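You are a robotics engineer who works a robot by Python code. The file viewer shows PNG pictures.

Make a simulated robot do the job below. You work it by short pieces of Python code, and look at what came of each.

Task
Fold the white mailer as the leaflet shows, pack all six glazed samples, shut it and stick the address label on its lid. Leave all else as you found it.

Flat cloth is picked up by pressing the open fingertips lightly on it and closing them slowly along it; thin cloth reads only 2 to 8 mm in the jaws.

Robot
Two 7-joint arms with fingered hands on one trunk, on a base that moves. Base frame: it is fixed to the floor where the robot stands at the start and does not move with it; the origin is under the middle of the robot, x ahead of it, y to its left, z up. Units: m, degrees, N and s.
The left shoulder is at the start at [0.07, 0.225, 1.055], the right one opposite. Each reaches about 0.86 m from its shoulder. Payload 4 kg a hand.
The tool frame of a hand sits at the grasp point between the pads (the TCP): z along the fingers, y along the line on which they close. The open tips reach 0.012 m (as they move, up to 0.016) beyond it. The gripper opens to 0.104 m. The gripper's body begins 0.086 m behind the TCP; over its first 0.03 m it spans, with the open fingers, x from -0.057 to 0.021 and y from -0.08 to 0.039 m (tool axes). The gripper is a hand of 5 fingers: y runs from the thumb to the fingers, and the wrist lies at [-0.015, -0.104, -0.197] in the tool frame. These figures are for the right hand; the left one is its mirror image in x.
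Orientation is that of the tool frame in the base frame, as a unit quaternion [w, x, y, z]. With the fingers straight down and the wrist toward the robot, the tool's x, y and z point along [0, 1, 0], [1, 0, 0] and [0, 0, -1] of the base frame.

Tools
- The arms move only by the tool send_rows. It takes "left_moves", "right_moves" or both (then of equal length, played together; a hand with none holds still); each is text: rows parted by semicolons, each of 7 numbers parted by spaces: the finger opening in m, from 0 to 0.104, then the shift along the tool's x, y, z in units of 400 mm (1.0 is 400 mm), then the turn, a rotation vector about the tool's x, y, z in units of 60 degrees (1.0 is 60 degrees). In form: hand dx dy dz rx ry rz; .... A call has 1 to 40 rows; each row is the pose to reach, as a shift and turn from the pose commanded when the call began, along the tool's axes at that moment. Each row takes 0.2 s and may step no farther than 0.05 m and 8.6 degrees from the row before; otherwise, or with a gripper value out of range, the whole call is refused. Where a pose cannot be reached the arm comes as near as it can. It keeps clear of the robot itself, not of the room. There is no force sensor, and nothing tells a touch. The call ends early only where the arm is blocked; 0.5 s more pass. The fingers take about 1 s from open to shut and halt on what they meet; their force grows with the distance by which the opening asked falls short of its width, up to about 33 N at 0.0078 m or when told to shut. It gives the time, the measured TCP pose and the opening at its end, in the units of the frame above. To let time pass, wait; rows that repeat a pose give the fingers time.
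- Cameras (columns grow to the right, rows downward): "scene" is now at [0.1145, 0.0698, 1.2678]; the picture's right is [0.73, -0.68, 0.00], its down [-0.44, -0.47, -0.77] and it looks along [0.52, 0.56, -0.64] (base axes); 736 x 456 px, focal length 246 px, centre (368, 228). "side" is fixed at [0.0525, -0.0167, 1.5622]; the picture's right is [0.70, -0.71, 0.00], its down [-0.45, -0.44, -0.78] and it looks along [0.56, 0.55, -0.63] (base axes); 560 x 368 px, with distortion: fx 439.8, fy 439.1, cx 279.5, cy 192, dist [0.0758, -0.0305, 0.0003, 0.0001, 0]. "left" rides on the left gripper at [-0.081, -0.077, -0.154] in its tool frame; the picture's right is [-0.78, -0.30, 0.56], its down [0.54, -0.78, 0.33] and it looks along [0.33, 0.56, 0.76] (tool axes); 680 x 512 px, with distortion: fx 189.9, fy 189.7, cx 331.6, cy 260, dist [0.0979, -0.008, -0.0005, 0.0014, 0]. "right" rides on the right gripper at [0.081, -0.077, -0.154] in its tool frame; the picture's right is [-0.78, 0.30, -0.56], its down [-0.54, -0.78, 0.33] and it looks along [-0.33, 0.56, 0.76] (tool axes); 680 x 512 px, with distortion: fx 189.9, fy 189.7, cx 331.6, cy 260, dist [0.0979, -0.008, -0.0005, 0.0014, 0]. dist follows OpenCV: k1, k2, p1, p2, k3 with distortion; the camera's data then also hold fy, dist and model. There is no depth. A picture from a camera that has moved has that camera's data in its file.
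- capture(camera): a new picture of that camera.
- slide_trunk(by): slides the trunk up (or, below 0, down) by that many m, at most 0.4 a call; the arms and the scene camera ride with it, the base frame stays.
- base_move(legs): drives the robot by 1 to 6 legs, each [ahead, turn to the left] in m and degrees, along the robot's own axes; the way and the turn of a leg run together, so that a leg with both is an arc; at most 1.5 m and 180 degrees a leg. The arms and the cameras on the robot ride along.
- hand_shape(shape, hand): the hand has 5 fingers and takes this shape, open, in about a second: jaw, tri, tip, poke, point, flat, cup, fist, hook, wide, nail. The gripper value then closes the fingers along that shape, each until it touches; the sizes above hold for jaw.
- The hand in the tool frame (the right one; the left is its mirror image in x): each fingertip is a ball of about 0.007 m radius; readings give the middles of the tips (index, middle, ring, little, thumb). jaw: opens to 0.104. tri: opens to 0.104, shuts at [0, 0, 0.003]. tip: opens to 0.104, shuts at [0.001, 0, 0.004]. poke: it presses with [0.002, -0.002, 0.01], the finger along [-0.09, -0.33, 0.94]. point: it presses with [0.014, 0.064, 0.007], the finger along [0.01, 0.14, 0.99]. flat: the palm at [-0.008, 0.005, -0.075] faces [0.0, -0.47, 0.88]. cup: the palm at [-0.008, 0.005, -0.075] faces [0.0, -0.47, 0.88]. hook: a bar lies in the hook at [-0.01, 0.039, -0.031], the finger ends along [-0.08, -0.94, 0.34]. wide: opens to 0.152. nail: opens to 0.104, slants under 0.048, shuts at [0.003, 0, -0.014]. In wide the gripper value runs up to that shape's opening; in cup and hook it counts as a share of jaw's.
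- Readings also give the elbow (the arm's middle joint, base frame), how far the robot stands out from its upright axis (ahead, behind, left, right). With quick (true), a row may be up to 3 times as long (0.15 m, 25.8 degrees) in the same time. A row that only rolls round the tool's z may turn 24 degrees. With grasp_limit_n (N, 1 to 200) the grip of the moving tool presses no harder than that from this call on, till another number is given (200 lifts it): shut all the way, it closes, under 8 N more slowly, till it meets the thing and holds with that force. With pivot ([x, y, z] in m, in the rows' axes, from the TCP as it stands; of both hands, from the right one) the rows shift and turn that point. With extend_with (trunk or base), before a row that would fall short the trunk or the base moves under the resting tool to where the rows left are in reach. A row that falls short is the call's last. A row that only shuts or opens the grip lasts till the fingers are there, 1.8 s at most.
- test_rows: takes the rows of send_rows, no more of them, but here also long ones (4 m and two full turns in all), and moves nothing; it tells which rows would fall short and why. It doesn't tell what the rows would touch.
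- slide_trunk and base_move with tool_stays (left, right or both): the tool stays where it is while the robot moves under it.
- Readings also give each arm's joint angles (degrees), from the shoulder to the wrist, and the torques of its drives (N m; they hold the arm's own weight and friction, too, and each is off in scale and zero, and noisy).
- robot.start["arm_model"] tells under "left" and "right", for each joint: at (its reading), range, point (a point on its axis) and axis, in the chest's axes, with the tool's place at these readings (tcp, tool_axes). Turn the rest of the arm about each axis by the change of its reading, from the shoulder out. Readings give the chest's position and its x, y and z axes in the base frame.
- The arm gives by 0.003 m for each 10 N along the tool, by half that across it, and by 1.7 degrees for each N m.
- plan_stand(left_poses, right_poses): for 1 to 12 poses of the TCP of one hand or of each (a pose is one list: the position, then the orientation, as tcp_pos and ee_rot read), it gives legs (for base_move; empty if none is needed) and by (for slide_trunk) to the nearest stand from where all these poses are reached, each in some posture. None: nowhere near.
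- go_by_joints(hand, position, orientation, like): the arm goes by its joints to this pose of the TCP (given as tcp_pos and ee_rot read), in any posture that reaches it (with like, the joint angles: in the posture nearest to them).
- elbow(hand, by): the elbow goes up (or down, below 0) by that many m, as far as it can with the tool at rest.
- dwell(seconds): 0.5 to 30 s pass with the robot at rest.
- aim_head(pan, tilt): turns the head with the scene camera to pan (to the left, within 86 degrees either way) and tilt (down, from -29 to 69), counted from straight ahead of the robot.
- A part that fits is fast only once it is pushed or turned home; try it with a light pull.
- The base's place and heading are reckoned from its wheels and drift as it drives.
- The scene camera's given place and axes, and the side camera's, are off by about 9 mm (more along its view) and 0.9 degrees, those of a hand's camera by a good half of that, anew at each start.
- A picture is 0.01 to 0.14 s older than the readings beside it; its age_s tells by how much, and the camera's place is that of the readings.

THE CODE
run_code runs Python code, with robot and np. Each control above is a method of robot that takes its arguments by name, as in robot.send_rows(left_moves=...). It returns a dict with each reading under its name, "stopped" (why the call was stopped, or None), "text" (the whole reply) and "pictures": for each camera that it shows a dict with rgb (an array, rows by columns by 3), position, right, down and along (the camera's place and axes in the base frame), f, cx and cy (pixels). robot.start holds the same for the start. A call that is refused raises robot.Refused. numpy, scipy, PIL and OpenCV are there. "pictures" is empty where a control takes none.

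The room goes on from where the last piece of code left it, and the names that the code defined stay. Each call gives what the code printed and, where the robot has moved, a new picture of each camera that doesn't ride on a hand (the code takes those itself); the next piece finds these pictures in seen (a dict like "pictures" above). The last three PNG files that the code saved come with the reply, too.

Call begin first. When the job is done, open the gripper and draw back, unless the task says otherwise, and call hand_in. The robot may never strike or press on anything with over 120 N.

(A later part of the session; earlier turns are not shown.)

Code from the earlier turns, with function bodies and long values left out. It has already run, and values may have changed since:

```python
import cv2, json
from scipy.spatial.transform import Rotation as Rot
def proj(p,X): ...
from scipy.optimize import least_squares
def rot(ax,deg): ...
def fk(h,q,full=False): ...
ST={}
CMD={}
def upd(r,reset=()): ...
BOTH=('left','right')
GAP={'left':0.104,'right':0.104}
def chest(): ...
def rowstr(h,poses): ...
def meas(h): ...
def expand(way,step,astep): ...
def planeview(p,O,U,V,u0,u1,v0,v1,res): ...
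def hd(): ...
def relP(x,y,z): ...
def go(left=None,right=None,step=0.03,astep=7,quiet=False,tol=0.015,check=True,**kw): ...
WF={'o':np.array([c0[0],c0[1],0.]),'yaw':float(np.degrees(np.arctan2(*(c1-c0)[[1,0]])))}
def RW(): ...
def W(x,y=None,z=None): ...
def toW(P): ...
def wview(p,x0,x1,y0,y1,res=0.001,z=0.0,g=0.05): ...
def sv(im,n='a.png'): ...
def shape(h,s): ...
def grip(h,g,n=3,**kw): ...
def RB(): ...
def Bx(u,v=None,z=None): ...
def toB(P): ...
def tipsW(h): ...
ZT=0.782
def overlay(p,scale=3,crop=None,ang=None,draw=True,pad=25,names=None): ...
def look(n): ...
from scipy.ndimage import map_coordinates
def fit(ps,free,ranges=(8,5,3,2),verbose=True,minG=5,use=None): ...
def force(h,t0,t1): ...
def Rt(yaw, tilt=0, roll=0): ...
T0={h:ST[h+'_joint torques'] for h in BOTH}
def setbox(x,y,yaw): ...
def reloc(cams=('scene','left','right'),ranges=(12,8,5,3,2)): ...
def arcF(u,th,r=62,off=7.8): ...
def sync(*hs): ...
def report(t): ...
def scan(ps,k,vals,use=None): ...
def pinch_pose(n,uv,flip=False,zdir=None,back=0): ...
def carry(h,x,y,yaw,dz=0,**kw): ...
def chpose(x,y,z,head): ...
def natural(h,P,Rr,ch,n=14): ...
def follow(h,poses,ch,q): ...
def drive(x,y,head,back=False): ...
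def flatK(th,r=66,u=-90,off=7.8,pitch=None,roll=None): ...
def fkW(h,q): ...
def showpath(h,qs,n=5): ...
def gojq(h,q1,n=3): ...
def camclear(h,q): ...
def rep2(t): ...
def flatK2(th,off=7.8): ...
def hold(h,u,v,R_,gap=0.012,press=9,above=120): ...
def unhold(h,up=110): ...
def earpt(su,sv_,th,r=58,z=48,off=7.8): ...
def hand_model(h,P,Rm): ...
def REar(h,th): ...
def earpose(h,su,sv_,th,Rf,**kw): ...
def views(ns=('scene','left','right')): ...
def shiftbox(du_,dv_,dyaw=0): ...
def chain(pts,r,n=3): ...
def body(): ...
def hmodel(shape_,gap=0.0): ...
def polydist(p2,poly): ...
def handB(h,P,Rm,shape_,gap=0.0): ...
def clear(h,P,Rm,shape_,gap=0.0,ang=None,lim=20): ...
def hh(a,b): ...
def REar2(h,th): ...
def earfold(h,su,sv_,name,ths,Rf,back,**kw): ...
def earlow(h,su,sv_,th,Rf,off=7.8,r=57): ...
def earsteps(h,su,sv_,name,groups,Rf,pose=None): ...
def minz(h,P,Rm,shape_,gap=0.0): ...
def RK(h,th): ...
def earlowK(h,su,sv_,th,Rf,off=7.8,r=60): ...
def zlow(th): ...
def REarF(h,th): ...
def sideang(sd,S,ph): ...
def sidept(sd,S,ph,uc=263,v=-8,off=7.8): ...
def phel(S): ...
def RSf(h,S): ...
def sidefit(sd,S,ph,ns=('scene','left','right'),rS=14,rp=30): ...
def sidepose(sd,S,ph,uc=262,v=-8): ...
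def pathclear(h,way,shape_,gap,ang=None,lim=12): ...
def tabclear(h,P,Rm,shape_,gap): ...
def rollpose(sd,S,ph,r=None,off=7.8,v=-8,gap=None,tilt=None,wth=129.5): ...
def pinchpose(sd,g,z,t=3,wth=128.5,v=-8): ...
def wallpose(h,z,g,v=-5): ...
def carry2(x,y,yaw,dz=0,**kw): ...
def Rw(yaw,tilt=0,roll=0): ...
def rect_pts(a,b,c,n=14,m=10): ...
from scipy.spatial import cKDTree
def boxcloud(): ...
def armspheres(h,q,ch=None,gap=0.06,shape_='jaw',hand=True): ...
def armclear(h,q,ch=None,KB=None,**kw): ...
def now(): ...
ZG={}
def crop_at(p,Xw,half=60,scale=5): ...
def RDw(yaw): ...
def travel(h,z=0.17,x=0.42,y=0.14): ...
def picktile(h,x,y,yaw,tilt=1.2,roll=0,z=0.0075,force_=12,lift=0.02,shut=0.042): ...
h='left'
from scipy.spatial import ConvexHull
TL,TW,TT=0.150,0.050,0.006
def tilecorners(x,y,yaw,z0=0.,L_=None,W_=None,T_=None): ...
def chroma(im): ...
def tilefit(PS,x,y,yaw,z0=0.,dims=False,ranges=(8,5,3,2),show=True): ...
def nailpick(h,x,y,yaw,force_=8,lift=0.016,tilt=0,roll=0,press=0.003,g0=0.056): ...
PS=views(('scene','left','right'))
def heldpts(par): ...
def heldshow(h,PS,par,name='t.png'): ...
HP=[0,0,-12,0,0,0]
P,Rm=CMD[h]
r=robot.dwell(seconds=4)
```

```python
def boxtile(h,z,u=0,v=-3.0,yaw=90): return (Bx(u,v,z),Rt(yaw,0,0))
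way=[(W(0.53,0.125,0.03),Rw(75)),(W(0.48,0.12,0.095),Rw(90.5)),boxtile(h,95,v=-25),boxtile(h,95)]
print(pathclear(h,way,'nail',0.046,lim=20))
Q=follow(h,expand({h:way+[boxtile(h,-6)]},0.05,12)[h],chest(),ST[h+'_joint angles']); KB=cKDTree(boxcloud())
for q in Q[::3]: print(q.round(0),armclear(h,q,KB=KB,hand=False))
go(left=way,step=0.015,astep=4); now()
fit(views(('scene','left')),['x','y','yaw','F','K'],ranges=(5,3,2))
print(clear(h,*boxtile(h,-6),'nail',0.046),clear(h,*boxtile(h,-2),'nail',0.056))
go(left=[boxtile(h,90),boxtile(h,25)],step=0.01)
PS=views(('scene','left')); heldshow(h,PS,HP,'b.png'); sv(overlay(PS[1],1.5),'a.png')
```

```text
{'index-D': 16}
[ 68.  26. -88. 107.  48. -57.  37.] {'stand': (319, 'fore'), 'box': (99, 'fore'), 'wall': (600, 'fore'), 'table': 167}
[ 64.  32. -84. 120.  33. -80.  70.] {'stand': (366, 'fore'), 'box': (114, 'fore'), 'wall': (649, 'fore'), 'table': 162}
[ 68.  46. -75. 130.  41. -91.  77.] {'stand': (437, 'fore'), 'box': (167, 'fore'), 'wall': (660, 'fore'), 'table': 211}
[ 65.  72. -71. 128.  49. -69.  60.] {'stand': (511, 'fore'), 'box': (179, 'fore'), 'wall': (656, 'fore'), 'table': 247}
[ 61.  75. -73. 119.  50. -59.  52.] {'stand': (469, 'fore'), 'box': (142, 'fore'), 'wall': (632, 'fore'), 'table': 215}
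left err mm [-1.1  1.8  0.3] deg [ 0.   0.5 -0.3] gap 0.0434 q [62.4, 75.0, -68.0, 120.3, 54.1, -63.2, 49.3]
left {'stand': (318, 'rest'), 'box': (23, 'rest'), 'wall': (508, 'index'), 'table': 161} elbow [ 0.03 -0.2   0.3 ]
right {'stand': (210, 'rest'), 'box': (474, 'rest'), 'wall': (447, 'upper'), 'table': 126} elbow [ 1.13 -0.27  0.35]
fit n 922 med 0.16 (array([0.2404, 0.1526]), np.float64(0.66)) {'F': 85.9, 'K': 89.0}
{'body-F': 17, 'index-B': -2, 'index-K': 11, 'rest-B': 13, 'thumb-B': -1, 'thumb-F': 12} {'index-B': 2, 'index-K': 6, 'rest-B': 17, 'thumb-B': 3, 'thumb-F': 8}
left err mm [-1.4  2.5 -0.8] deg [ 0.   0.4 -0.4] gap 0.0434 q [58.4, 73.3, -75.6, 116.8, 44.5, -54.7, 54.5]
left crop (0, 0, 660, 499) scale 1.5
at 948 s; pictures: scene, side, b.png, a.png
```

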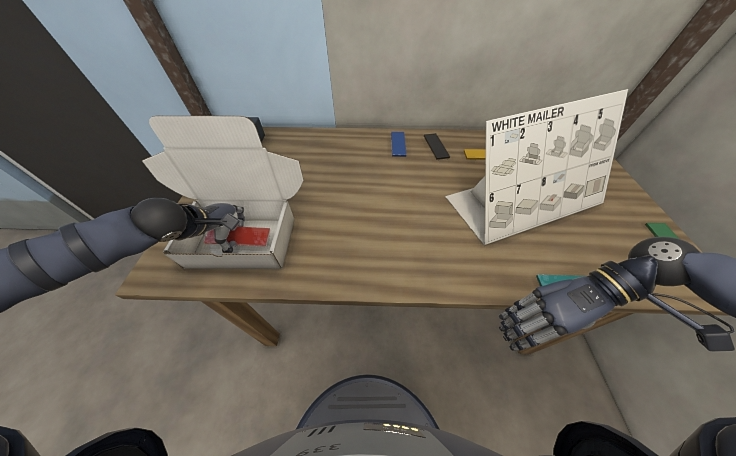

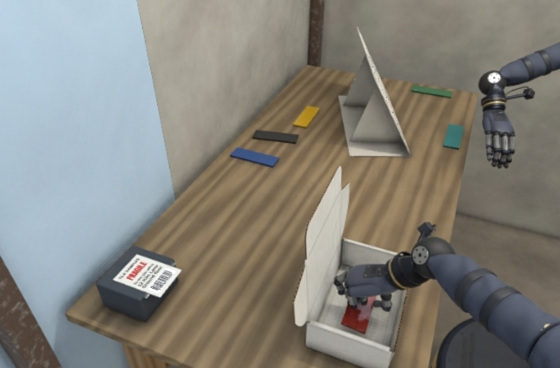

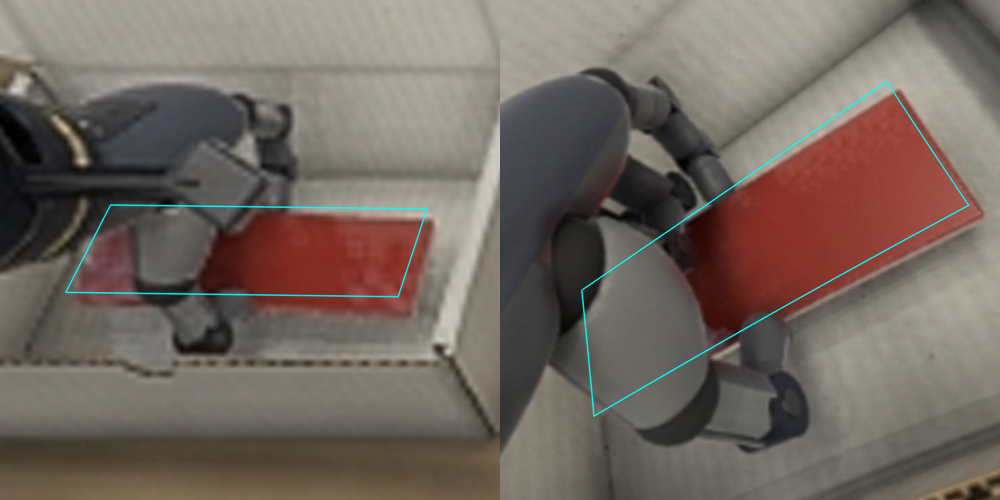

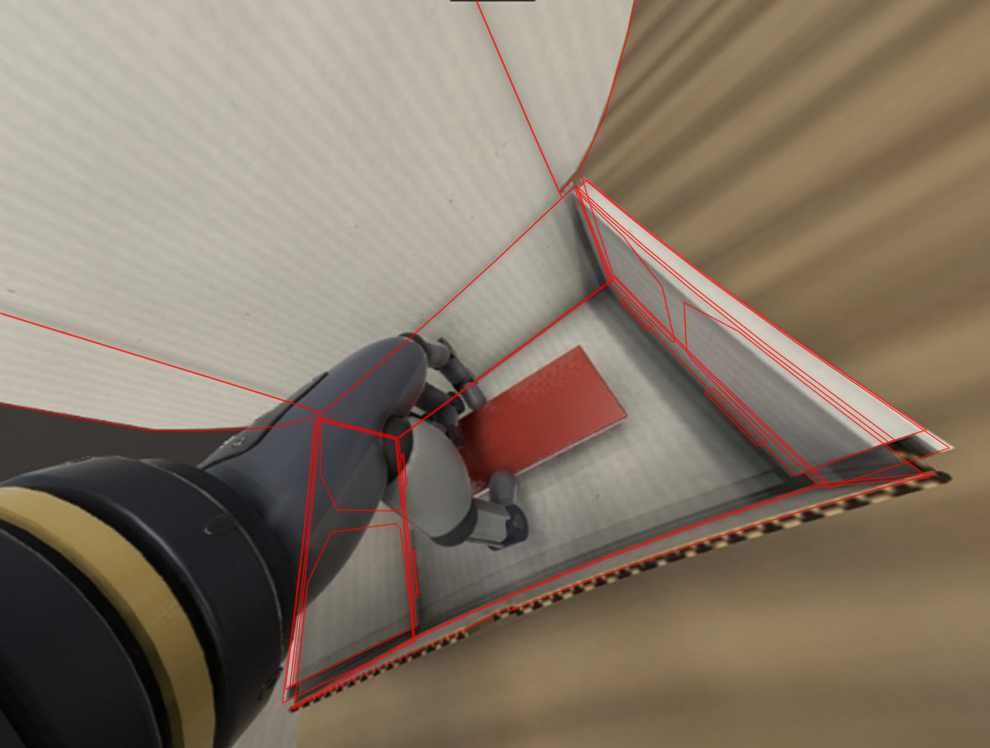

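```python
print(np.round(ST[h+'_fingertips'],4)[[0,4]].tolist())
def placetile(h,zb,u=0,v=-3.0,yaw=90,up=100):
    # zb: height of the surface (mm) to lay the tile on
    t=np.array(ST[h+'_fingertips'])[[0,4]]; zt=t[:,2].mean()*1000
    z=zb+5.5+zt
    go(**{h:[boxtile(h,z+9,u,v,yaw)]},step=0.008,quiet=True)
    e=toB(meas(h)[0])-toB(CMD[h][0]); c=np.clip(e,-3,3); T0[h]=ST[h+'_joint torques']
    go(**{h:[boxtile(h,z-1.0-c[2],u-c[0],v-c[1],yaw)]},step=0.002,quiet=True)
    print('at',toB(meas(h)[0]).round(1),'aim z',round(z,1),'tips',toB(tipsW(h))[[0,4]].round(1).tolist(),force(h,T0[h],ST[h+'_joint torques']))
    P,Rm=CMD[h]; dz=np.array([0,0,0.001])
    rows=[(P+dz*1.5,Rm,0.050),(P+dz*2.5,Rm,0.053),(P+dz*5,Rm,0.057),(P+dz*6,Rm,0.057),(P+dz*6,Rm,0.057)]
    r=robot.send_rows(**{h+'_moves':rowstr(h,rows)},grasp_limit_n=200); upd(r); CMD[h]=[rows[-1][0],Rm]; GAP[h]=0.057
    print('open',ST[h+'_finger_gap'],toB(tipsW(h))[[0,4]].round(1).tolist())
    go(**{h:[(P+dz*22,Rm)]},step=0.004,quiet=True)
    go(**{h:[boxtile(h,up,u,v-6,yaw)]},step=0.015,quiet=True)
placetile('left',1.6)
PS=views(('scene','left')); fit(PS,['x','y','yaw','F','K'],ranges=(5,3,2))
def bview(p,z,res=0.0005):
    im=planeview(p,Bx(0,0,z),RB()[:,0],RB()[:,1],-0.13,0.13,-0.09,0.09,res)
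    for x in (-75,0,75): cv2.line(im,(int((x+130)/res/1000),0),(int((x+130)/res/1000),im.shape[0]),(0,200,255),1)
    for y in (-25,0,25): cv2.line(im,(0,int((90-y)/res/1000)),(im.shape[1],int((90-y)/res/1000)),(0,200,255),1)
    return im
sv(np.hstack([bview(p,7.6) for p in PS]),'a.png')
```

```text
[[-0.0011, 0.0287, -0.0143], [-0.0009, -0.0302, -0.014]]
at [ 0.7 -2.7 -1.6] aim z -7.0 tips [[2.1, 29.7, 11.9], [0.6, -31.1, 14.2]] [-1.5  3.7  9.6]
open 0.0577 [[1.7, 28.8, 9.5], [1.3, -37.5, 15.3]]
fit n 988 med 0.2 (array([0.2396, 0.1507]), np.float64(0.66)) {'F': 88.2, 'K': 88.1}
at 955 s; pictures: scene, side, a.png
```

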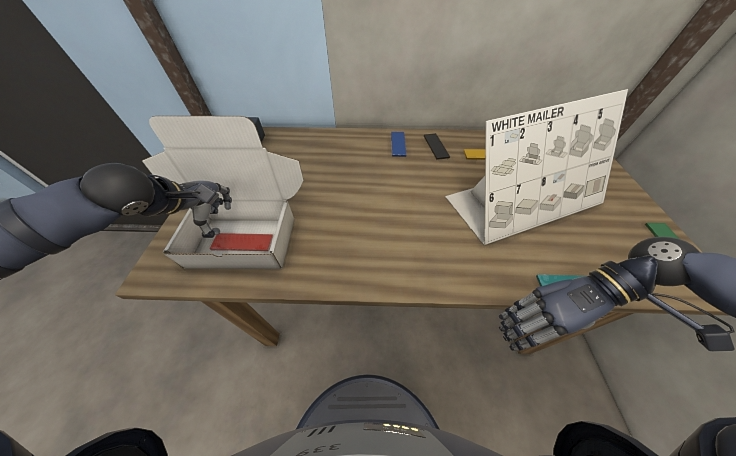

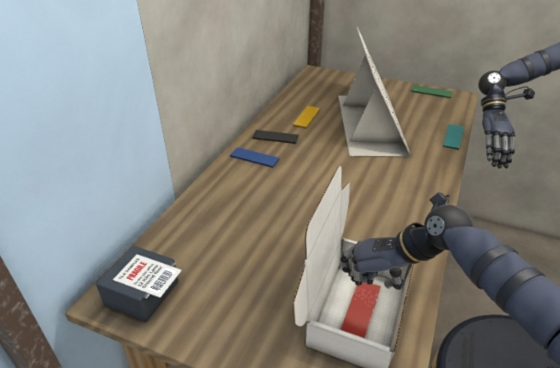

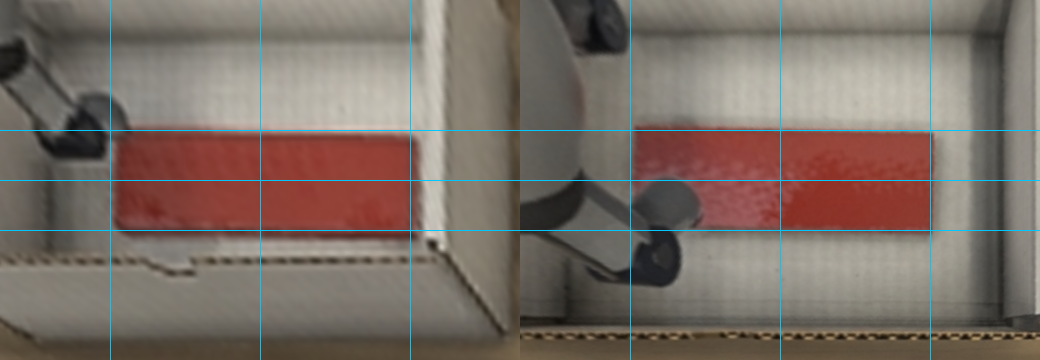

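```python
go(left=[(Bx(0,-40,105),Rt(90)),(W(0.36,0.0,0.13),Rw(70))],quiet=True)
h='right'
go(right=[(W(0.95,-0.02,0.12),Rw(150,5,0)),(W(1.05,0.04,0.09),Rw(92))]); now()
shape(h,'nail'); grip(h,0.066,n=4); grip(h,0.056,n=5); print(ST['right_finger_gap'],np.round(ST['right_fingertips'],4)[[0,4]])
PS=views(('scene','right'))
sv(np.hstack([wview(q,0.93,1.18,-0.03,0.12,res=0.0005,z=0.006,g=0.05) for q in PS]),'b.png')
tilefit(PS[1:],1.055,0.04,0,dims=False)
```

```text
left hand would fall short: row 6, 7, 8 (row 6: joint 4 at its end (1 is at the shoulder); short by 0.006 m and 1.0 degrees; the last pose is in reach with the trunk moved by -0.15 m; with extend_with the robot looks for a place from which the rows are in reach)
left fingertips at the last pose, as now bent (base frame): [[0.734, 0.169, 0.919], [0.726, 0.129, 0.959], [0.71, 0.125, 0.967], [0.699, 0.124, 0.973], [0.736, 0.097, 0.92]]
Traceback (most recent call last):
  File "code134", line 1, in <module>
    go(left=[(Bx(0,-40,105),Rt(90)),(W(0.36,0.0,0.13),Rw(70))],quiet=True)
    ~~^^^^^^^^^^^^^^^^^^^^^^^^^^^^^^^^^^^^^^^^^^^^^^^^^^^^^^^^^^^^^^^^^^^^
  File "code13", line 12, in go
    print(t['text']); raise RuntimeError('not in reach')
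                      ^^^^^^^^^^^^^^^^^^^^^^^^^^^^^^^^^^
RuntimeError: not in reach
at 955 s; pictures: scene, side
```

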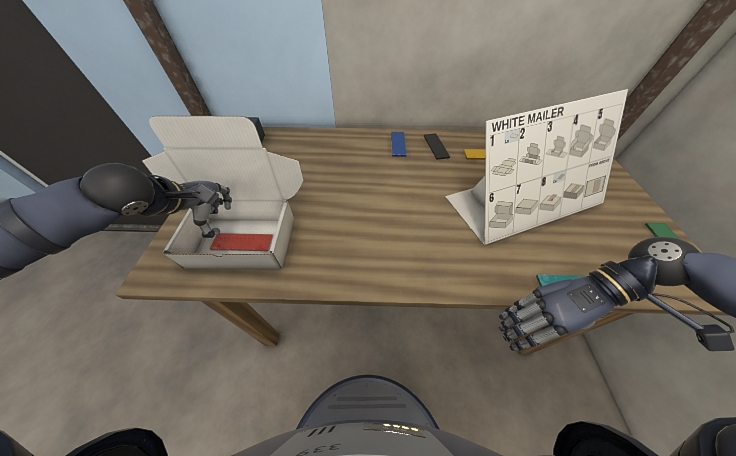

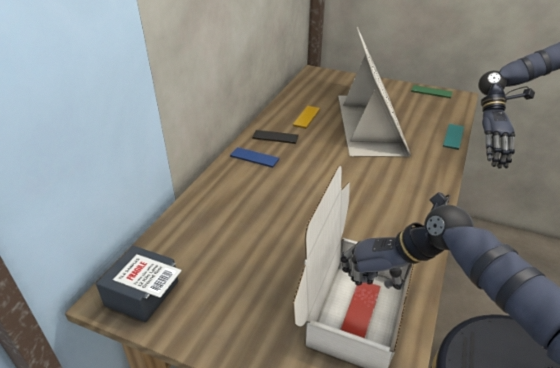

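```python
go(left=[(Bx(0,-30,110),Rt(90))],quiet=True)
h='right'
go(right=[(W(0.98,0.0,0.11),Rw(150,5,0)),(W(1.05,0.04,0.09),Rw(92))]); now()
shape(h,'nail'); grip(h,0.066,n=4); grip(h,0.056,n=5); print(ST['right_finger_gap'],np.round(ST['right_fingertips'],4)[[0,4]])
PS=views(('scene','right'))
sv(np.hstack([wview(q,0.93,1.18,-0.03,0.12,res=0.0005,z=0.006,g=0.05) for q in PS]),'b.png')
tilefit(PS[1:],1.055,0.04,0,dims=False)
```

```text
right err mm [ 0.  -1.6  1.3] deg [-0.1 -0.  -0.2] gap 0.0797 q [42.7, 114.9, -68.0, 123.3, 78.4, -26.2, 22.9]
left {'stand': (352, 'rest'), 'box': (26, 'thumb'), 'wall': (539, 'index'), 'table': 176} elbow [ 0.03 -0.22  0.32]
right {'stand': (150, 'index'), 'box': (547, 'upper'), 'wall': (466, 'upper'), 'table': 157} elbow [ 1.11 -0.34  0.44]
0.056 [[ 0.      0.034  -0.0081]
 [-0.0003 -0.0356 -0.0088]]
tile [1049.5   44.5   -1.6  150.    50.     6. ] n [91] med 0.35
at 965 s; pictures: scene, side, b.png, t.png
```

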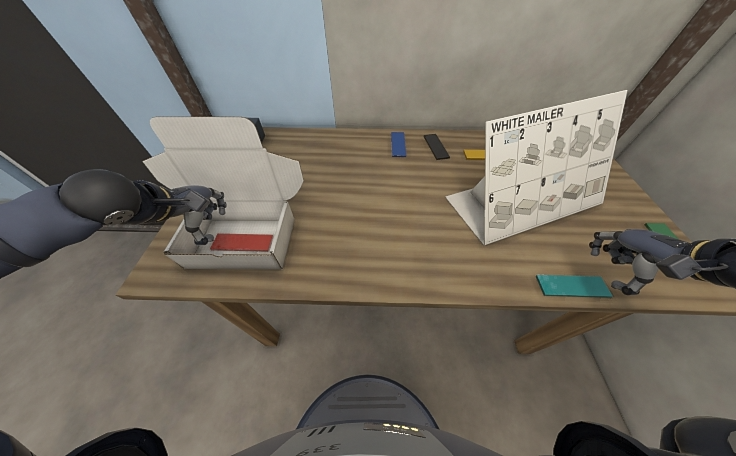

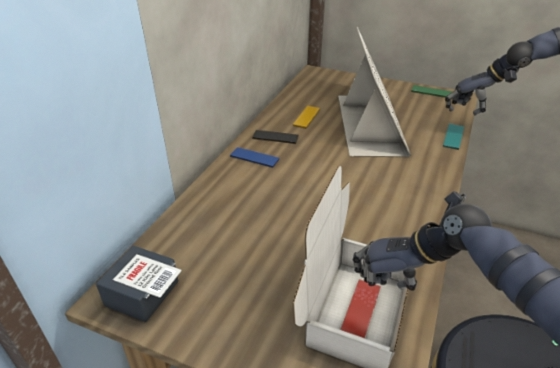

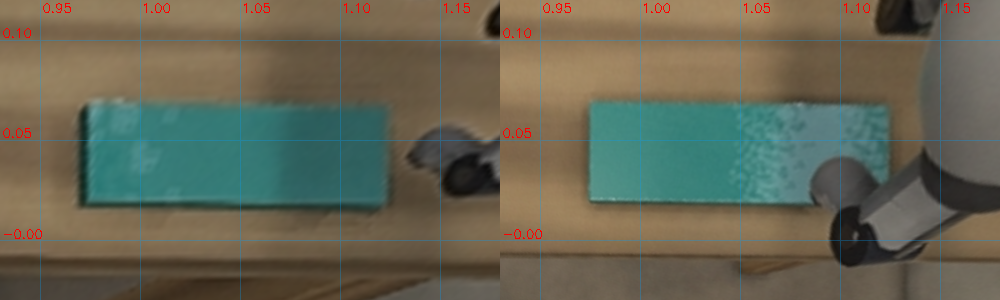

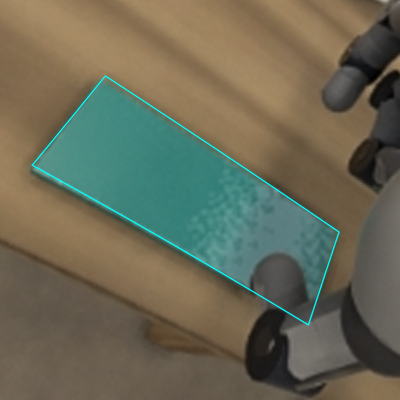

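```python
def wood(c): return (c[...,0]>c[...,1]*1.08)&(c[...,0]<c[...,1]*1.42)&(c[...,1]>c[...,2]*1.12)&(c[...,1]<c[...,2]*1.85)&(c[...,0]>40)
def heldfit(h,p,par,ranges=(5,3,2),bg=wood):
    P,Rm=meas(h); X=np.array(par,float); fr=[0,2,3,4]
    def pts(X,sel):
        C=P+heldpts(X)@Rm.T; return np.array([C[i]*(1-s)+C[j]*s for i,j,s in sel])
    im=cv2.GaussianBlur(p['rgb'].astype(np.float32),(0,0),0.5); rgb=lambda q:np.stack([map_coordinates(im[...,k],[q[...,1],q[...,0]],order=1,mode='nearest') for k in range(3)],-1)
    for rg in ranges:
        C=P+heldpts(X)@Rm.T; uv=proj(p,C); hv=list(ConvexHull(uv).vertices); sel=[]
        for i,j in zip(hv,hv[1:]+hv[:1]):
            n=int(np.linalg.norm(C[i]-C[j])/0.003)
            if n>4: sel+=[(i,j,s) for s in np.linspace(0.05,0.95,n)]
        xs=((pts(X,sel)-P)@Rm)[:,0]*(1 if h=='right' else -1); sel=[s for s,x in zip(sel,xs) if x>0.014]
        Q=proj(p,pts(X,sel)); d=proj(p,pts(X,[(i,j,s+0.01) for i,j,s in sel]))-Q; d/=np.linalg.norm(d,axis=1)[:,None]; nn=np.c_[d[:,1],-d[:,0]]; nn*=np.sign(((Q-uv.mean(0))*nn).sum(1))[:,None]
        ts=np.arange(-rg-1,rg+1.01,0.125); pr=rgb(Q[:,None]+nn[:,None]*ts[None,:,None]); G=np.linalg.norm(pr[:,12:]-pr[:,:-12],axis=2)/1.5; tt=ts[6:-6]
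        G=G*bg(rgb(Q[:,None]+nn[:,None]*(tt[None,:,None]+2.5))); k=np.argmax(G,1); ok=(G[np.arange(len(Q)),k]>4)&(k>0)&(k<len(tt)-1)
        s_=[s for s,o in zip(sel,ok) if o]; tg=(Q+nn*tt[k][:,None])[ok]; n_=nn[ok]; X0=X.copy()
        def f(v):
            Y=X0.copy(); Y[fr]+=v; return np.r_[v*0.05,((proj(p,pts(Y,s_))-tg)*n_).sum(1)]
        s=least_squares(f,np.zeros(4),loss='cauchy',f_scale=0.5,max_nfev=20); X[fr]+=s.x
    return X
def nailpick(h,x,y,yaw,force_=5,lift=0.010,tilt=0,roll=0,press=0.003,g0=0.056,seat=0.004,shut=0.038):
    R_=Rw(yaw,tilt,roll); zt=lambda g:np.interp(g,[0.046,0.049,0.052,0.055,0.058],[-0.0140,-0.0131,-0.0118,-0.0098,-0.006])
    Pt=lambda z,g,c=np.zeros(3):W(x-c[0],y-c[1],z-c[2])-R_@np.array([0,0,zt(g)])
    go(**{h:[(Pt(0.022,g0),R_,g0)]},step=0.012,quiet=True)
    e=toW(meas(h)[0])-toW(CMD[h][0]); c=np.clip(e,-0.003,0.003); T0[h]=ST[h+'_joint torques']
    go(**{h:[(Pt(0.007-press,g0,c),R_)]},step=0.004,quiet=True)
    print('err',(e*1000).round(1),'down',(toW(tipsW(h))[[0,4]]*1000).round(1).tolist(),force(h,T0[h],ST[h+'_joint torques']))
    P1=Pt(0.007-press,0.047,c)
    r=robot.send_rows(**{h+'_moves':rowstr(h,[(P1,R_,shut)]*5)},grasp_limit_n=force_); upd(r); CMD[h]=[P1,R_]; GAP[h]=shut
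    print('gap',ST[h+'_finger_gap'],(toW(tipsW(h))[[0,4]]*1000).round(1).tolist(),force(h,T0[h],ST[h+'_joint torques']))
    if seat:
        go(**{h:[(P1-[0,0,seat],R_),(P1-[0,0,seat],R_)]},step=0.002,quiet=True)
        print('seat',ST[h+'_finger_gap'],(toW(tipsW(h))[[0,4]]*1000).round(1).tolist(),force(h,T0[h],ST[h+'_joint torques']))
    ZG[h]=toW(meas(h)[0])[2]
    if lift:
        P2=P1.copy(); P2[2]=ZT-0.008+lift-c[2]
        go(**{h:[(P2,R_)]},step=0.005,quiet=True); print('lifted gap',ST[h+'_finger_gap'],np.round(ST[h+'_fingertips'],4)[[0,4]].tolist())
nailpick('right',1.0495,0.0445,89)
HP=np.array([0,0,-12,0,0,0.])
for i in range(4):
    HP=heldfit(h,look(h),HP); print(ST['t'],HP.round(1),ST[h+'_finger_gap'],toW(meas(h)[0])[2].round(4))
    if i==0: heldshow(h,views(('scene',h)),HP,'a.png')
    upd(robot.dwell(seconds=2))
heldshow(h,views(('scene',h)),HP,'b.png')
```

```text
err [ 0.6 -1.6  0.2] down [[1050.0, 79.0, 6.0], [1048.5, 8.5, 7.5]] [1.9 0.3 3.4]
gap 0.0493 [[1049.9, 74.4, 5.3], [1048.2, 13.5, 6.4]] [0.2 0.7 3.9]
seat 0.0469 [[1048.7, 75.4, 5.2], [1048.1, 14.1, 5.7]] [ 1.3 -3.2 13.8]
lifted gap 0.0497 [[0.001, 0.0297, -0.0129], [0.0012, -0.0318, -0.0132]]
971.8 [-1.3  0.  -9.4  1.4  0.1  0. ] 0.0497 0.0037
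973.8 [-1.4  0.  -9.4  1.2  0.1  0. ] 0.0497 0.0035
975.8 [-1.4  0.  -9.3  1.3  0.1  0. ] 0.0497 0.0035
977.8 [-1.4  0.  -9.4  1.3  0.1  0. ] 0.0497 0.0035
at 980 s; pictures: scene, side, a.png, b.png
```

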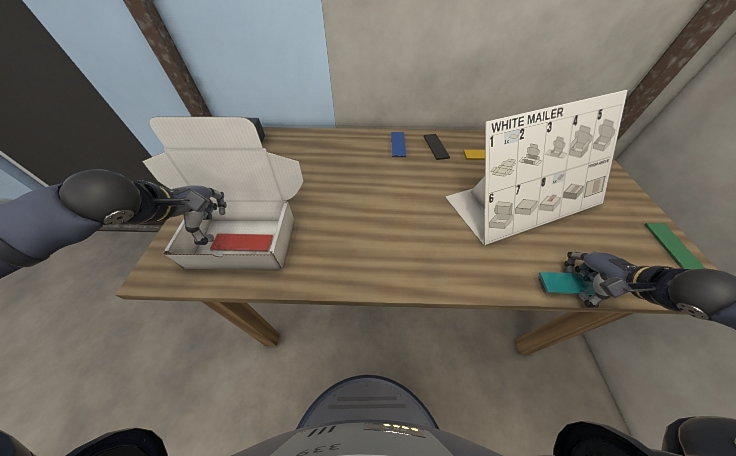

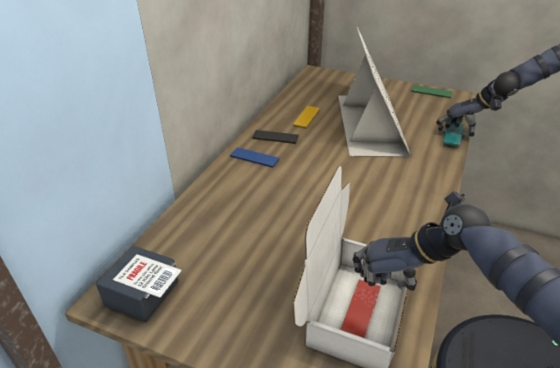

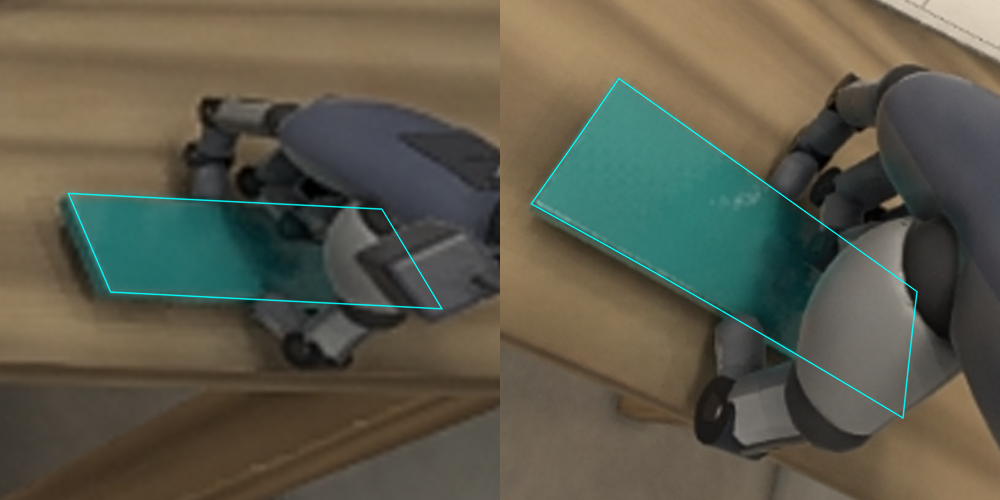

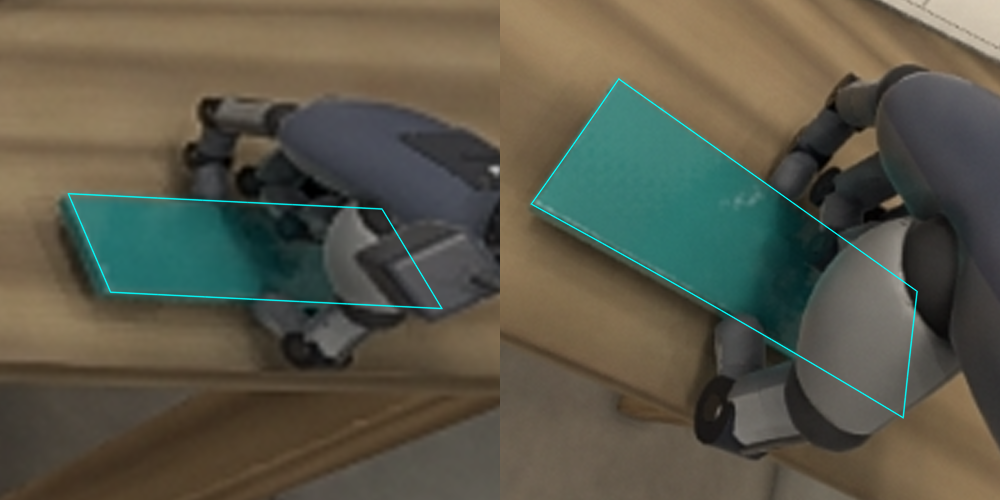

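```python
z=toW(CMD[h][0])[2]
way=[(W(1.0,0.055,z),Rw(90)),(W(0.78,0.06,z),Rw(90)),(W(0.60,0.11,z),Rw(90))]
Q=follow(h,expand({h:way},0.05,12)[h],chest(),ST[h+'_joint angles']); KB=cKDTree(boxcloud())
for q in Q[::3]: print(q.round(0),armclear(h,q,KB=KB,shape_='nail',gap=0.047))
go(right=way,step=0.02)
HP=heldfit(h,look(h),HP); print(ST['t'],HP.round(1),ST[h+'_finger_gap'],toW(meas(h)[0])[2].round(4))
# a brisk trial move, still low
P,Rm=CMD[h]; go(right=[(P+RW()@np.array([0.1,0,0.0]),Rm),(W(0.48,0.125,z),Rw(90.6))],step=0.04)
HP=heldfit(h,look(h),HP); print(ST['t'],HP.round(1),ST[h+'_finger_gap'],toW(meas(h)[0])[2].round(4),np.round(ST[h+'_fingertips'],4)[[0,4]].tolist())
heldshow(h,views(('scene',h)),HP,'b.png'); print(hh((*CMD['left'],'nail',0.056),(*CMD['right'],'nail',0.047)))
```

```text
[ 49. 100. -83. 124.  39. -31.  57.] {'stand': (79, 'index'), 'box': (540, 'body'), 'wall': (448, 'upper'), 'table': 68}
[ 52.  83. -84. 136.  25. -57.  76.] {'stand': (36, 'index'), 'box': (413, 'body'), 'wall': (453, 'upper'), 'table': 68}
[ 54.  55. -83. 136.  22. -84.  84.] {'stand': (106, 'rest'), 'box': (283, 'body'), 'wall': (524, 'upper'), 'table': 68}
[ 57.  27. -83. 119.  23. -95.  87.] {'stand': (171, 'fore'), 'box': (151, 'body'), 'wall': (541, 'index'), 'table': 68}
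right err mm [-0.1  0.7  1.7] deg [-0.2 -0.  -0.3] gap 0.0396 q [56.9, 26.9, -82.8, 119.2, 23.3, -95.7, 86.5]
985.3 [-2.7  0.  -1.5 -9.3  4.6  0. ] 0.0396 0.0035
right err mm [-0.7  0.   0.5] deg [ 0.   0.  -0.3] gap 0.0387 q [58.9, 5.6, -84.0, 100.0, 22.5, -97.2, 87.3]
Traceback (most recent call last):
  File "code137", line 9, in <module>
    HP=heldfit(h,look(h),HP); print(ST['t'],HP.round(1),ST[h+'_finger_gap'],toW(meas(h)[0])[2].round(4),np.round(ST[h+'_fingertips'],4)[[0,4]].tolist())
  File "code136", line 19, in heldfit
    s=least_squares(f,np.zeros(4),loss='cauchy',f_scale=0.5,max_nfev=20); X[fr]+=s.x
  File "code136", line 18, in f
    Y=X0.copy(); Y[fr]+=v; return np.r_[v*0.05,((proj(p,pts(Y,s_))-tg)*n_).sum(1)]
                                                 ~~~~^^^^^^^^^^^^^
  File "code2", line 16, in proj
    X=np.atleast_2d(np.array(X,float))-np.array(p['position'])
      ~~~~~~~~~~~~~~~~~~~~~~~~~~~~~~~~^~~~~~~~~~~~~~~~~~~~~~~~
ValueError: operands could not be broadcast together with shapes (1,0) (3,)
at 988 s; pictures: scene, side
```

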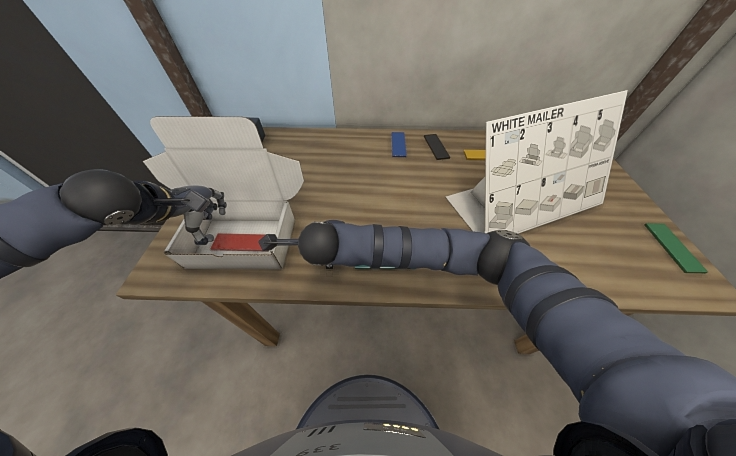

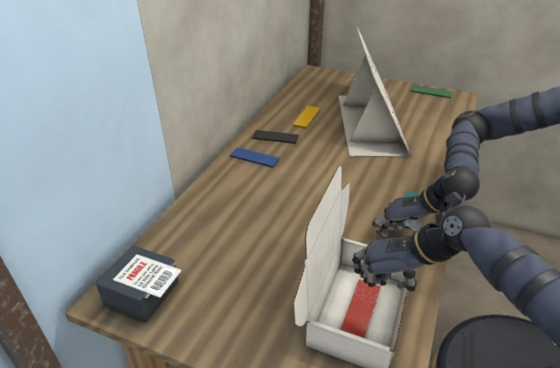

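```python
P,Rm=CMD[h]; go(right=[(P+[0,0,0.07],Rm),(W(0.72,0.10,0.10),Rw(110))],quiet=True,grasp_limit_n=200)
PS=views(('scene','right'))
sv(np.vstack([wview(q,0.4,1.15,-0.03,0.22,res=0.0007,z=0.006,g=0.05) for q in PS]),'b.png')
```

```text
at 990 s; pictures: scene, side, b.png
```

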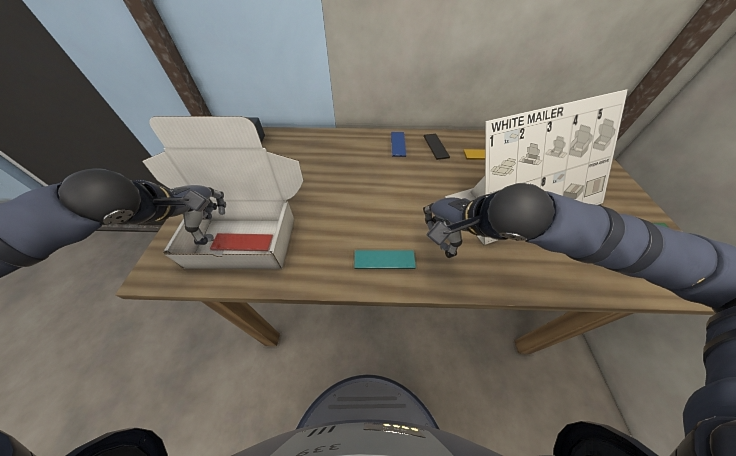

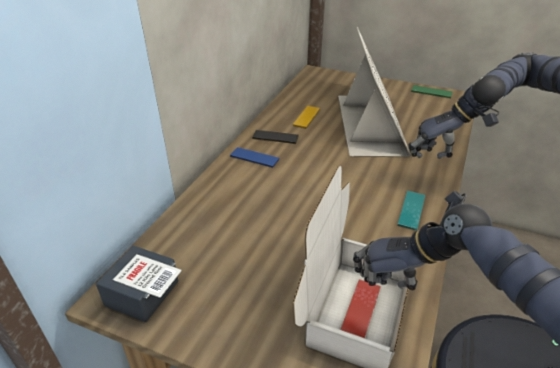

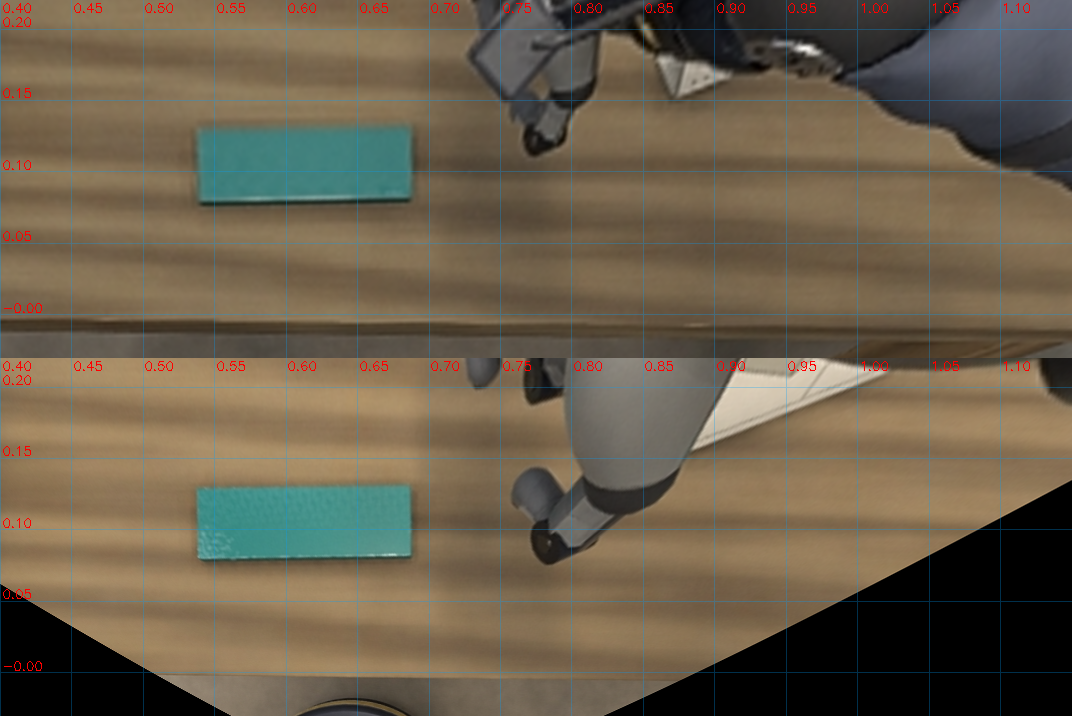

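```python
TEAL=tilefit([look('right')],0.612,0.105,0.5,show=False)
zc=toW(chest()[0])[2]
far=chpose(0.76,-0.10,zc,70); near=chpose(0.76-0.3*np.cos(np.radians(70)),-0.10-0.3*np.sin(np.radians(70)),zc,70)
print(toW(near[0]))
KB=cKDTree(boxcloud()); qL=np.array(ST['left_joint angles'])
def chk(h,poses,ch,q,**kw):
    rows=[]
    for a,b in zip(poses[:-1],poses[1:]):
        rv=Rot.from_matrix(b[1]@a[1].T).as_rotvec()
        for s in np.linspace(0,1,5)[1:]: rows.append((a[0]*(1-s)+b[0]*s,Rot.from_rotvec(rv*s).as_matrix()@a[1]))
    Q=follow(h,[poses[0]]+rows,ch,q); print(' reached',len(Q),'of',len(rows)+1)
    for q in Q[::4]: 
        c,Rc=ch; print('  ',q.round(0),armclear(h,q,ch,KB=KB,**kw),'elbow',toW(Rc@fk(h,q,True)[2][3]+c).round(2))
    return Q
q0=np.array([75,25,-80,70,60,-70,-10.])
print('blue,black'); Q=chk('left',[(W(0.65,0.5,0.03),Rw(0)),(W(0.674,0.6,-0.008),Rw(0)),(W(0.811,0.588,-0.008),Rw(10.5))],far,q0,shape_='nail',gap=0.056)
print('yellow'); Q=chk('left',[(W(0.75,0.55,0.03),Rw(60)),(W(0.80,0.55,0.03),Rw(90)),(W(0.925,0.542,-0.008),Rw(90.5))],far,q0,shape_='nail',gap=0.056)
print('near'); Q=chk('left',[(W(0.57,0.32,-0.008),Rw(0)),(W(0.60,0.25,-0.008),Rw(45)),(W(0.517,0.19,-0.008),Rw(90)),(W(0.517,0.105,0.0),Rw(90)),(W(0.5,0.12,0.11),Rw(90)),(W(0.38,0.13,0.11),Rw(90)),(W(0.24,0.15,0.11),Rw(90)),(W(0.24,0.15,0.02),Rw(90))],near,q0,shape_='nail',gap=0.056)
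```

```text
tile [612.5 107.3   0.8 150.   50.    6. ] n [98] med 0.23
[ 0.6574 -0.3819  0.3373]
blue,black
 reached 9 of 9
   [ 59.  64. -67.  89. 107. -61. -57.] {'stand': (188, 'index'), 'box': (-24, 'upper'), 'wall': (161, 'body'), 'table': 97} elbow [0.35 0.28 0.26]
   [ 64.  44. -67.  53. 108. -68. -73.] {'stand': (259, 'upper'), 'box': (36, 'upper'), 'wall': (61, 'body'), 'table': 59} elbow [0.45 0.33 0.23]
   [ 67.  34. -73.  59.  97. -55. -45.] {'stand': (195, 'body'), 'box': (73, 'upper'), 'wall': (71, 'body'), 'table': 58} elbow [0.51 0.35 0.23]
yellow
 reached 9 of 9
   [ 61.  50. -70.  97.  49. -60.  40.] {'stand': (150, 'body'), 'box': (13, 'upper'), 'wall': (108, 'index'), 'table': 97} elbow [0.41 0.31 0.23]
   [ 62.  35. -70.  93.  32. -83.  74.] {'stand': (118, 'body'), 'box': (56, 'upper'), 'wall': (97, 'index'), 'table': 97} elbow [0.49 0.34 0.21]
   [ 63.  14. -74.  72.  27. -81.  78.] {'stand': (85, 'body'), 'box': (136, 'upper'), 'wall': (105, 'index'), 'table': 59} elbow [0.62 0.34 0.2 ]
near
 reached 29 of 29
   [ 64.  43. -65.  52. 107. -69. -73.] {'stand': (157, 'index'), 'box': (-26, 'fore'), 'wall': (341, 'body'), 'table': 59} elbow [0.35 0.05 0.23]
   [ 60.  59. -76.  97.  63. -44.  18.] {'stand': (146, 'index'), 'box': (62, 'fore'), 'wall': (410, 'body'), 'table': 59} elbow [0.27 0.01 0.25]
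   [ 49.  69. -72. 119.  31. -69.  80.] {'stand': (240, 'body'), 'box': (71, 'body'), 'wall': (457, 'index'), 'table': 58} elbow [ 0.22 -0.04  0.25]
   [ 45.  74. -74. 136.  24. -77.  90.] {'stand': (282, 'body'), 'box': (97, 'body'), 'wall': (541, 'index'), 'table': 67} elbow [ 0.2  -0.06  0.26]
   [ 58.  82. -64. 140.  47. -82.  80.] {'stand': (303, 'body'), 'box': (96, 'rest'), 'wall': (527, 'index'), 'table': 176} elbow [ 0.19 -0.07  0.31]
   [ 55. 106. -67. 134.  54. -55.  65.] {'stand': (389, 'index'), 'box': (36, 'index'), 'wall': (517, 'index'), 'table': 176} elbow [ 0.15 -0.18  0.39]
   [ 51. 118. -73. 115.  78. -33.  33.] {'stand': (315, 'index'), 'box': (15, 'index'), 'wall': (497, 'index'), 'table': 176} elbow [ 0.15 -0.23  0.43]
   [ 52. 109. -87. 111.  56. -24.  50.] {'stand': (306, 'index'), 'box': (6, 'index'), 'wall': (496, 'index'), 'table': 87} elbow [ 0.15 -0.2   0.39]
at 990 s; pictures: none, as the robot has not moved
```

```python
def legsim(legs,n=6):
    c=toW(chest()[0]); x,y,a=c[0],c[1],hd()-WF['yaw']; out=[]
    for d,t in legs:
        for i in range(n):
            a+=t/n/2; x+=d/n*np.cos(np.radians(a)); y+=d/n*np.sin(np.radians(a)); a+=t/n/2; out.append((x,y,c[2],a))
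    return out
SHP={'left':'nail','right':'nail'}
def drivecheck(legs):
    KB=cKDTree(boxcloud()); res={}
    for p_ in legsim(legs):
        ch=chpose(*p_)
        for h in BOTH:
            for k,v in armclear(h,ST[h+'_joint angles'],ch,KB=KB,shape_='nail' if SHP[h]=='nail' else 'jaw',gap=GAP[h]).items():
                v=v if isinstance(v,tuple) else (v,'')
                if (h,k) not in res or v<res[(h,k)][0]: res[(h,k)]=(v,np.round(p_,2)[[0,1,3]].tolist())
    for k,v in res.items():
        if v[0][0]<120: print(k,v)
    print('end',np.round(p_,3)); return min(v[0][0] for k,v in res.items())
def legs_to(pts,head):
    c=toW(chest()[0])[:2]; a=hd()-WF['yaw']; legs=[]; wrap=lambda t:float((t+180)%360-180)
    for x,y,back in pts:
        d=np.array([x,y])-c; L_=float(np.linalg.norm(d)); b=np.degrees(np.arctan2(d[1],d[0]))+(180 if back else 0)
        if abs(wrap(b-a))>0.4: legs.append([0,wrap(b-a)])
        legs.append([-L_ if back else L_,0]); a=b; c=np.array([x,y])
    if abs(wrap(head-a))>0.4: legs.append([0,wrap(head-a)])
    return legs
def dolegs(legs,lim=25):
    m=drivecheck(legs)
    if m<lim: raise RuntimeError('too near %d'%m)
    r=robot.base_move(legs=[[float(a),float(b)] for a,b in legs]); upd(r,BOTH); sync(*BOTH); print('stopped',r['stopped'],toW(chest()[0]).round(3),round(hd()-WF['yaw'],1))
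go(right=[(W(0.85,0.02,0.14),Rw(110)),(relP(0.30,-0.46,ZT+0.16),Rw(112))])
go(left=[(Bx(0,-60,125),Rt(85))],quiet=True)
now()
legs=legs_to([(0.58,-0.74,True),(0.79,-0.376,False)],80); print(np.round(legs,2).tolist()); drivecheck(legs)
```

```text
right hand would fall short: row 4, 5, 6, 7, 8 (row 4: joint 4 at its end (1 is at the shoulder); short by 0.019 m and 0.0 degrees; another posture of the arm reaches the last pose; with extend_with the robot looks for a place from which the rows are in reach)
right fingertips at the last pose, as now bent (base frame): [[1.35, 0.367, 0.957], [1.379, 0.352, 0.99], [1.392, 0.361, 0.999], [1.402, 0.368, 1.005], [1.387, 0.328, 0.958]]
Traceback (most recent call last):
  File "code140", line 31, in <module>
    go(right=[(W(0.85,0.02,0.14),Rw(110)),(relP(0.30,-0.46,ZT+0.16),Rw(112))])
    ~~^^^^^^^^^^^^^^^^^^^^^^^^^^^^^^^^^^^^^^^^^^^^^^^^^^^^^^^^^^^^^^^^^^^^^^^^
  File "code13", line 12, in go
    print(t['text']); raise RuntimeError('not in reach')
                      ^^^^^^^^^^^^^^^^^^^^^^^^^^^^^^^^^^
RuntimeError: not in reach
at 990 s; pictures: scene, side
```

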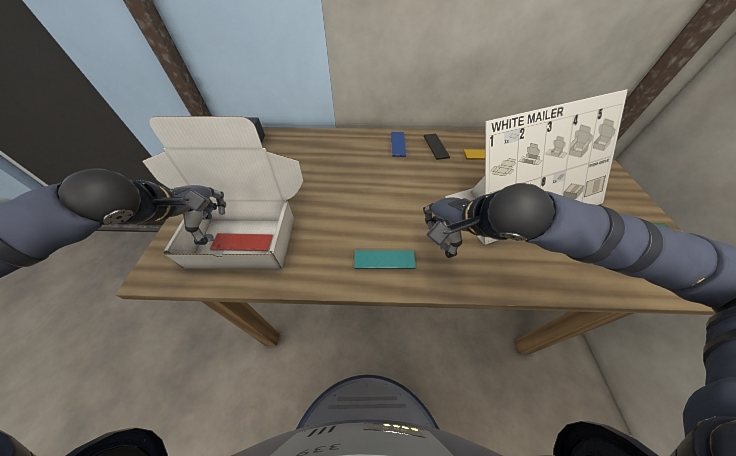

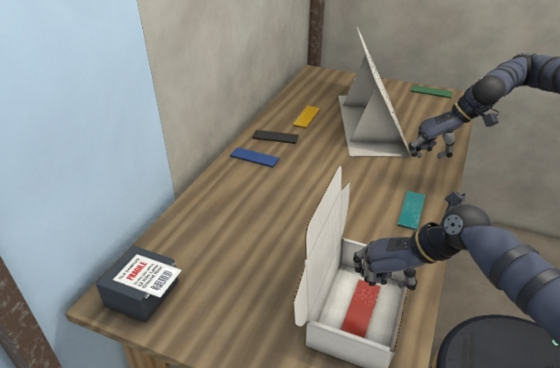

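```python
way=[(W(0.74,0.05,0.11),Rw(155)),(W(0.88,0.0,0.13),Rw(165)),(relP(0.28,-0.42,ZT+0.15),Rw(150))]
chk('right',[tuple(CMD['right'])]+way,chest(),ST['right_joint angles'],shape_='nail',gap=0.04)
go(right=way)
go(left=[(Bx(0,-60,125),Rt(85))],quiet=True)
now()
legs=legs_to([(0.58,-0.74,True),(0.79,-0.376,False)],80); print(np.round(legs,2).tolist()); drivecheck(legs)
```

```text
reached 13 of 13
   [ 61.  57. -67. 135.  47. -79.  56.] {'stand': (116, 'rest'), 'box': (286, 'index'), 'wall': (515, 'upper'), 'table': 167} elbow [ 1.06 -0.09  0.25]
   [ 63.  71. -66. 133.  84. -57.  -4.] {'stand': (150, 'rest'), 'box': (312, 'index'), 'wall': (474, 'upper'), 'table': 177} elbow [ 1.1  -0.14  0.29]
   [ 60.  99. -65. 128. 120. -58. -53.] {'stand': (167, 'rest'), 'box': (462, 'index'), 'wall': (447, 'upper'), 'table': 197} elbow [ 1.13 -0.28  0.36]
   [ 63. 121. -73. 124. 133. -59. -68.] {'stand': (244, 'index'), 'box': (546, 'upper'), 'wall': (480, 'upper'), 'table': 227} elbow [ 1.1  -0.4   0.41]
right err mm [1.5 0.2 0.8] deg [ 0.2 -0.   0.1] gap 0.0387 q [64.0, 121.5, -73.1, 123.8, 132.8, -59.6, -68.0]
left {'stand': (380, 'rest'), 'box': (41, 'thumb'), 'wall': (564, 'rest'), 'table': 192} elbow [ 0.02 -0.25  0.33]
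right {'stand': (223, 'rest'), 'box': (544, 'upper'), 'wall': (481, 'upper'), 'table': 227} elbow [ 1.1  -0.4   0.41]
[[0.0, -1.34], [-0.4, 0.0], [0.0, -30.33], [0.42, 0.0], [0.0, 19.98]]
('left', 'stand') ((53, 'index'), [0.79, -0.38, 60.02])
('left', 'box') ((56, 'index'), [0.58, -0.41, 90.35])
end [ 0.79  -0.376  0.335 80.   ]
at 995 s; pictures: scene, side
```

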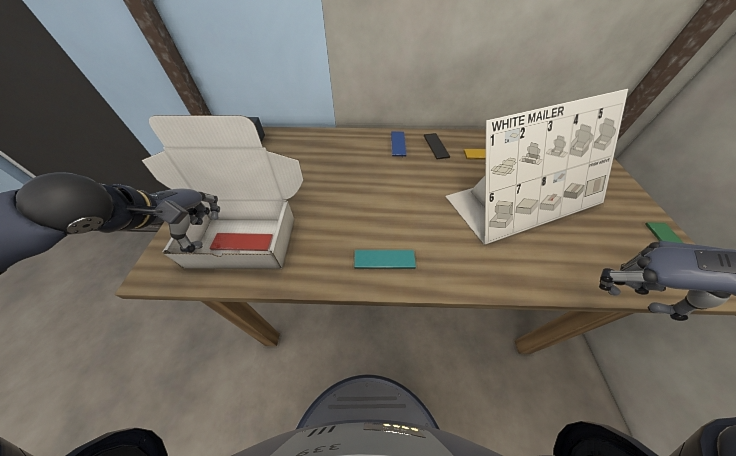

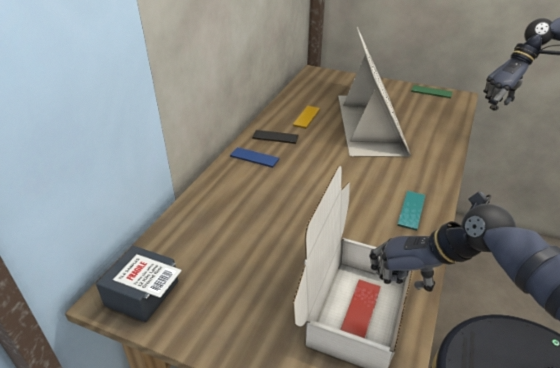

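```python
legs=legs_to([(0.58,-0.85,True),(0.779,-0.44,False)],80)+[[0.065,0]]
dolegs(legs)
r=robot.aim_head(pan=15,tilt=48); upd(r)
reloc(cams=('scene',),ranges=(16,12,8,5,3,2)); now()
sv(overlay(look('scene'),3),'a.png')
```

```text
('left', 'box') ((56, 'thumb'), [0.58, -0.34, 90.98])
end [ 0.79  -0.376  0.335 80.   ]
stopped None [ 0.791 -0.372  0.335] 80.1
reloc -0.28 [-3.8 -3.4  0. ] chest [ 0.789 -0.371  0.335] heading 80.4
left {'stand': (268, 'index'), 'box': (110, 'rest'), 'wall': (526, 'rest'), 'table': 190} elbow [ 0.26 -0.17  0.33]
right {'stand': (406, 'rest'), 'box': (752, 'upper'), 'wall': (246, 'body')} elbow [ 1.29 -0.52  0.41]
scene crop (65, 97, 260, 293) scale 3
at 1006 s; pictures: scene, side, a.png
```

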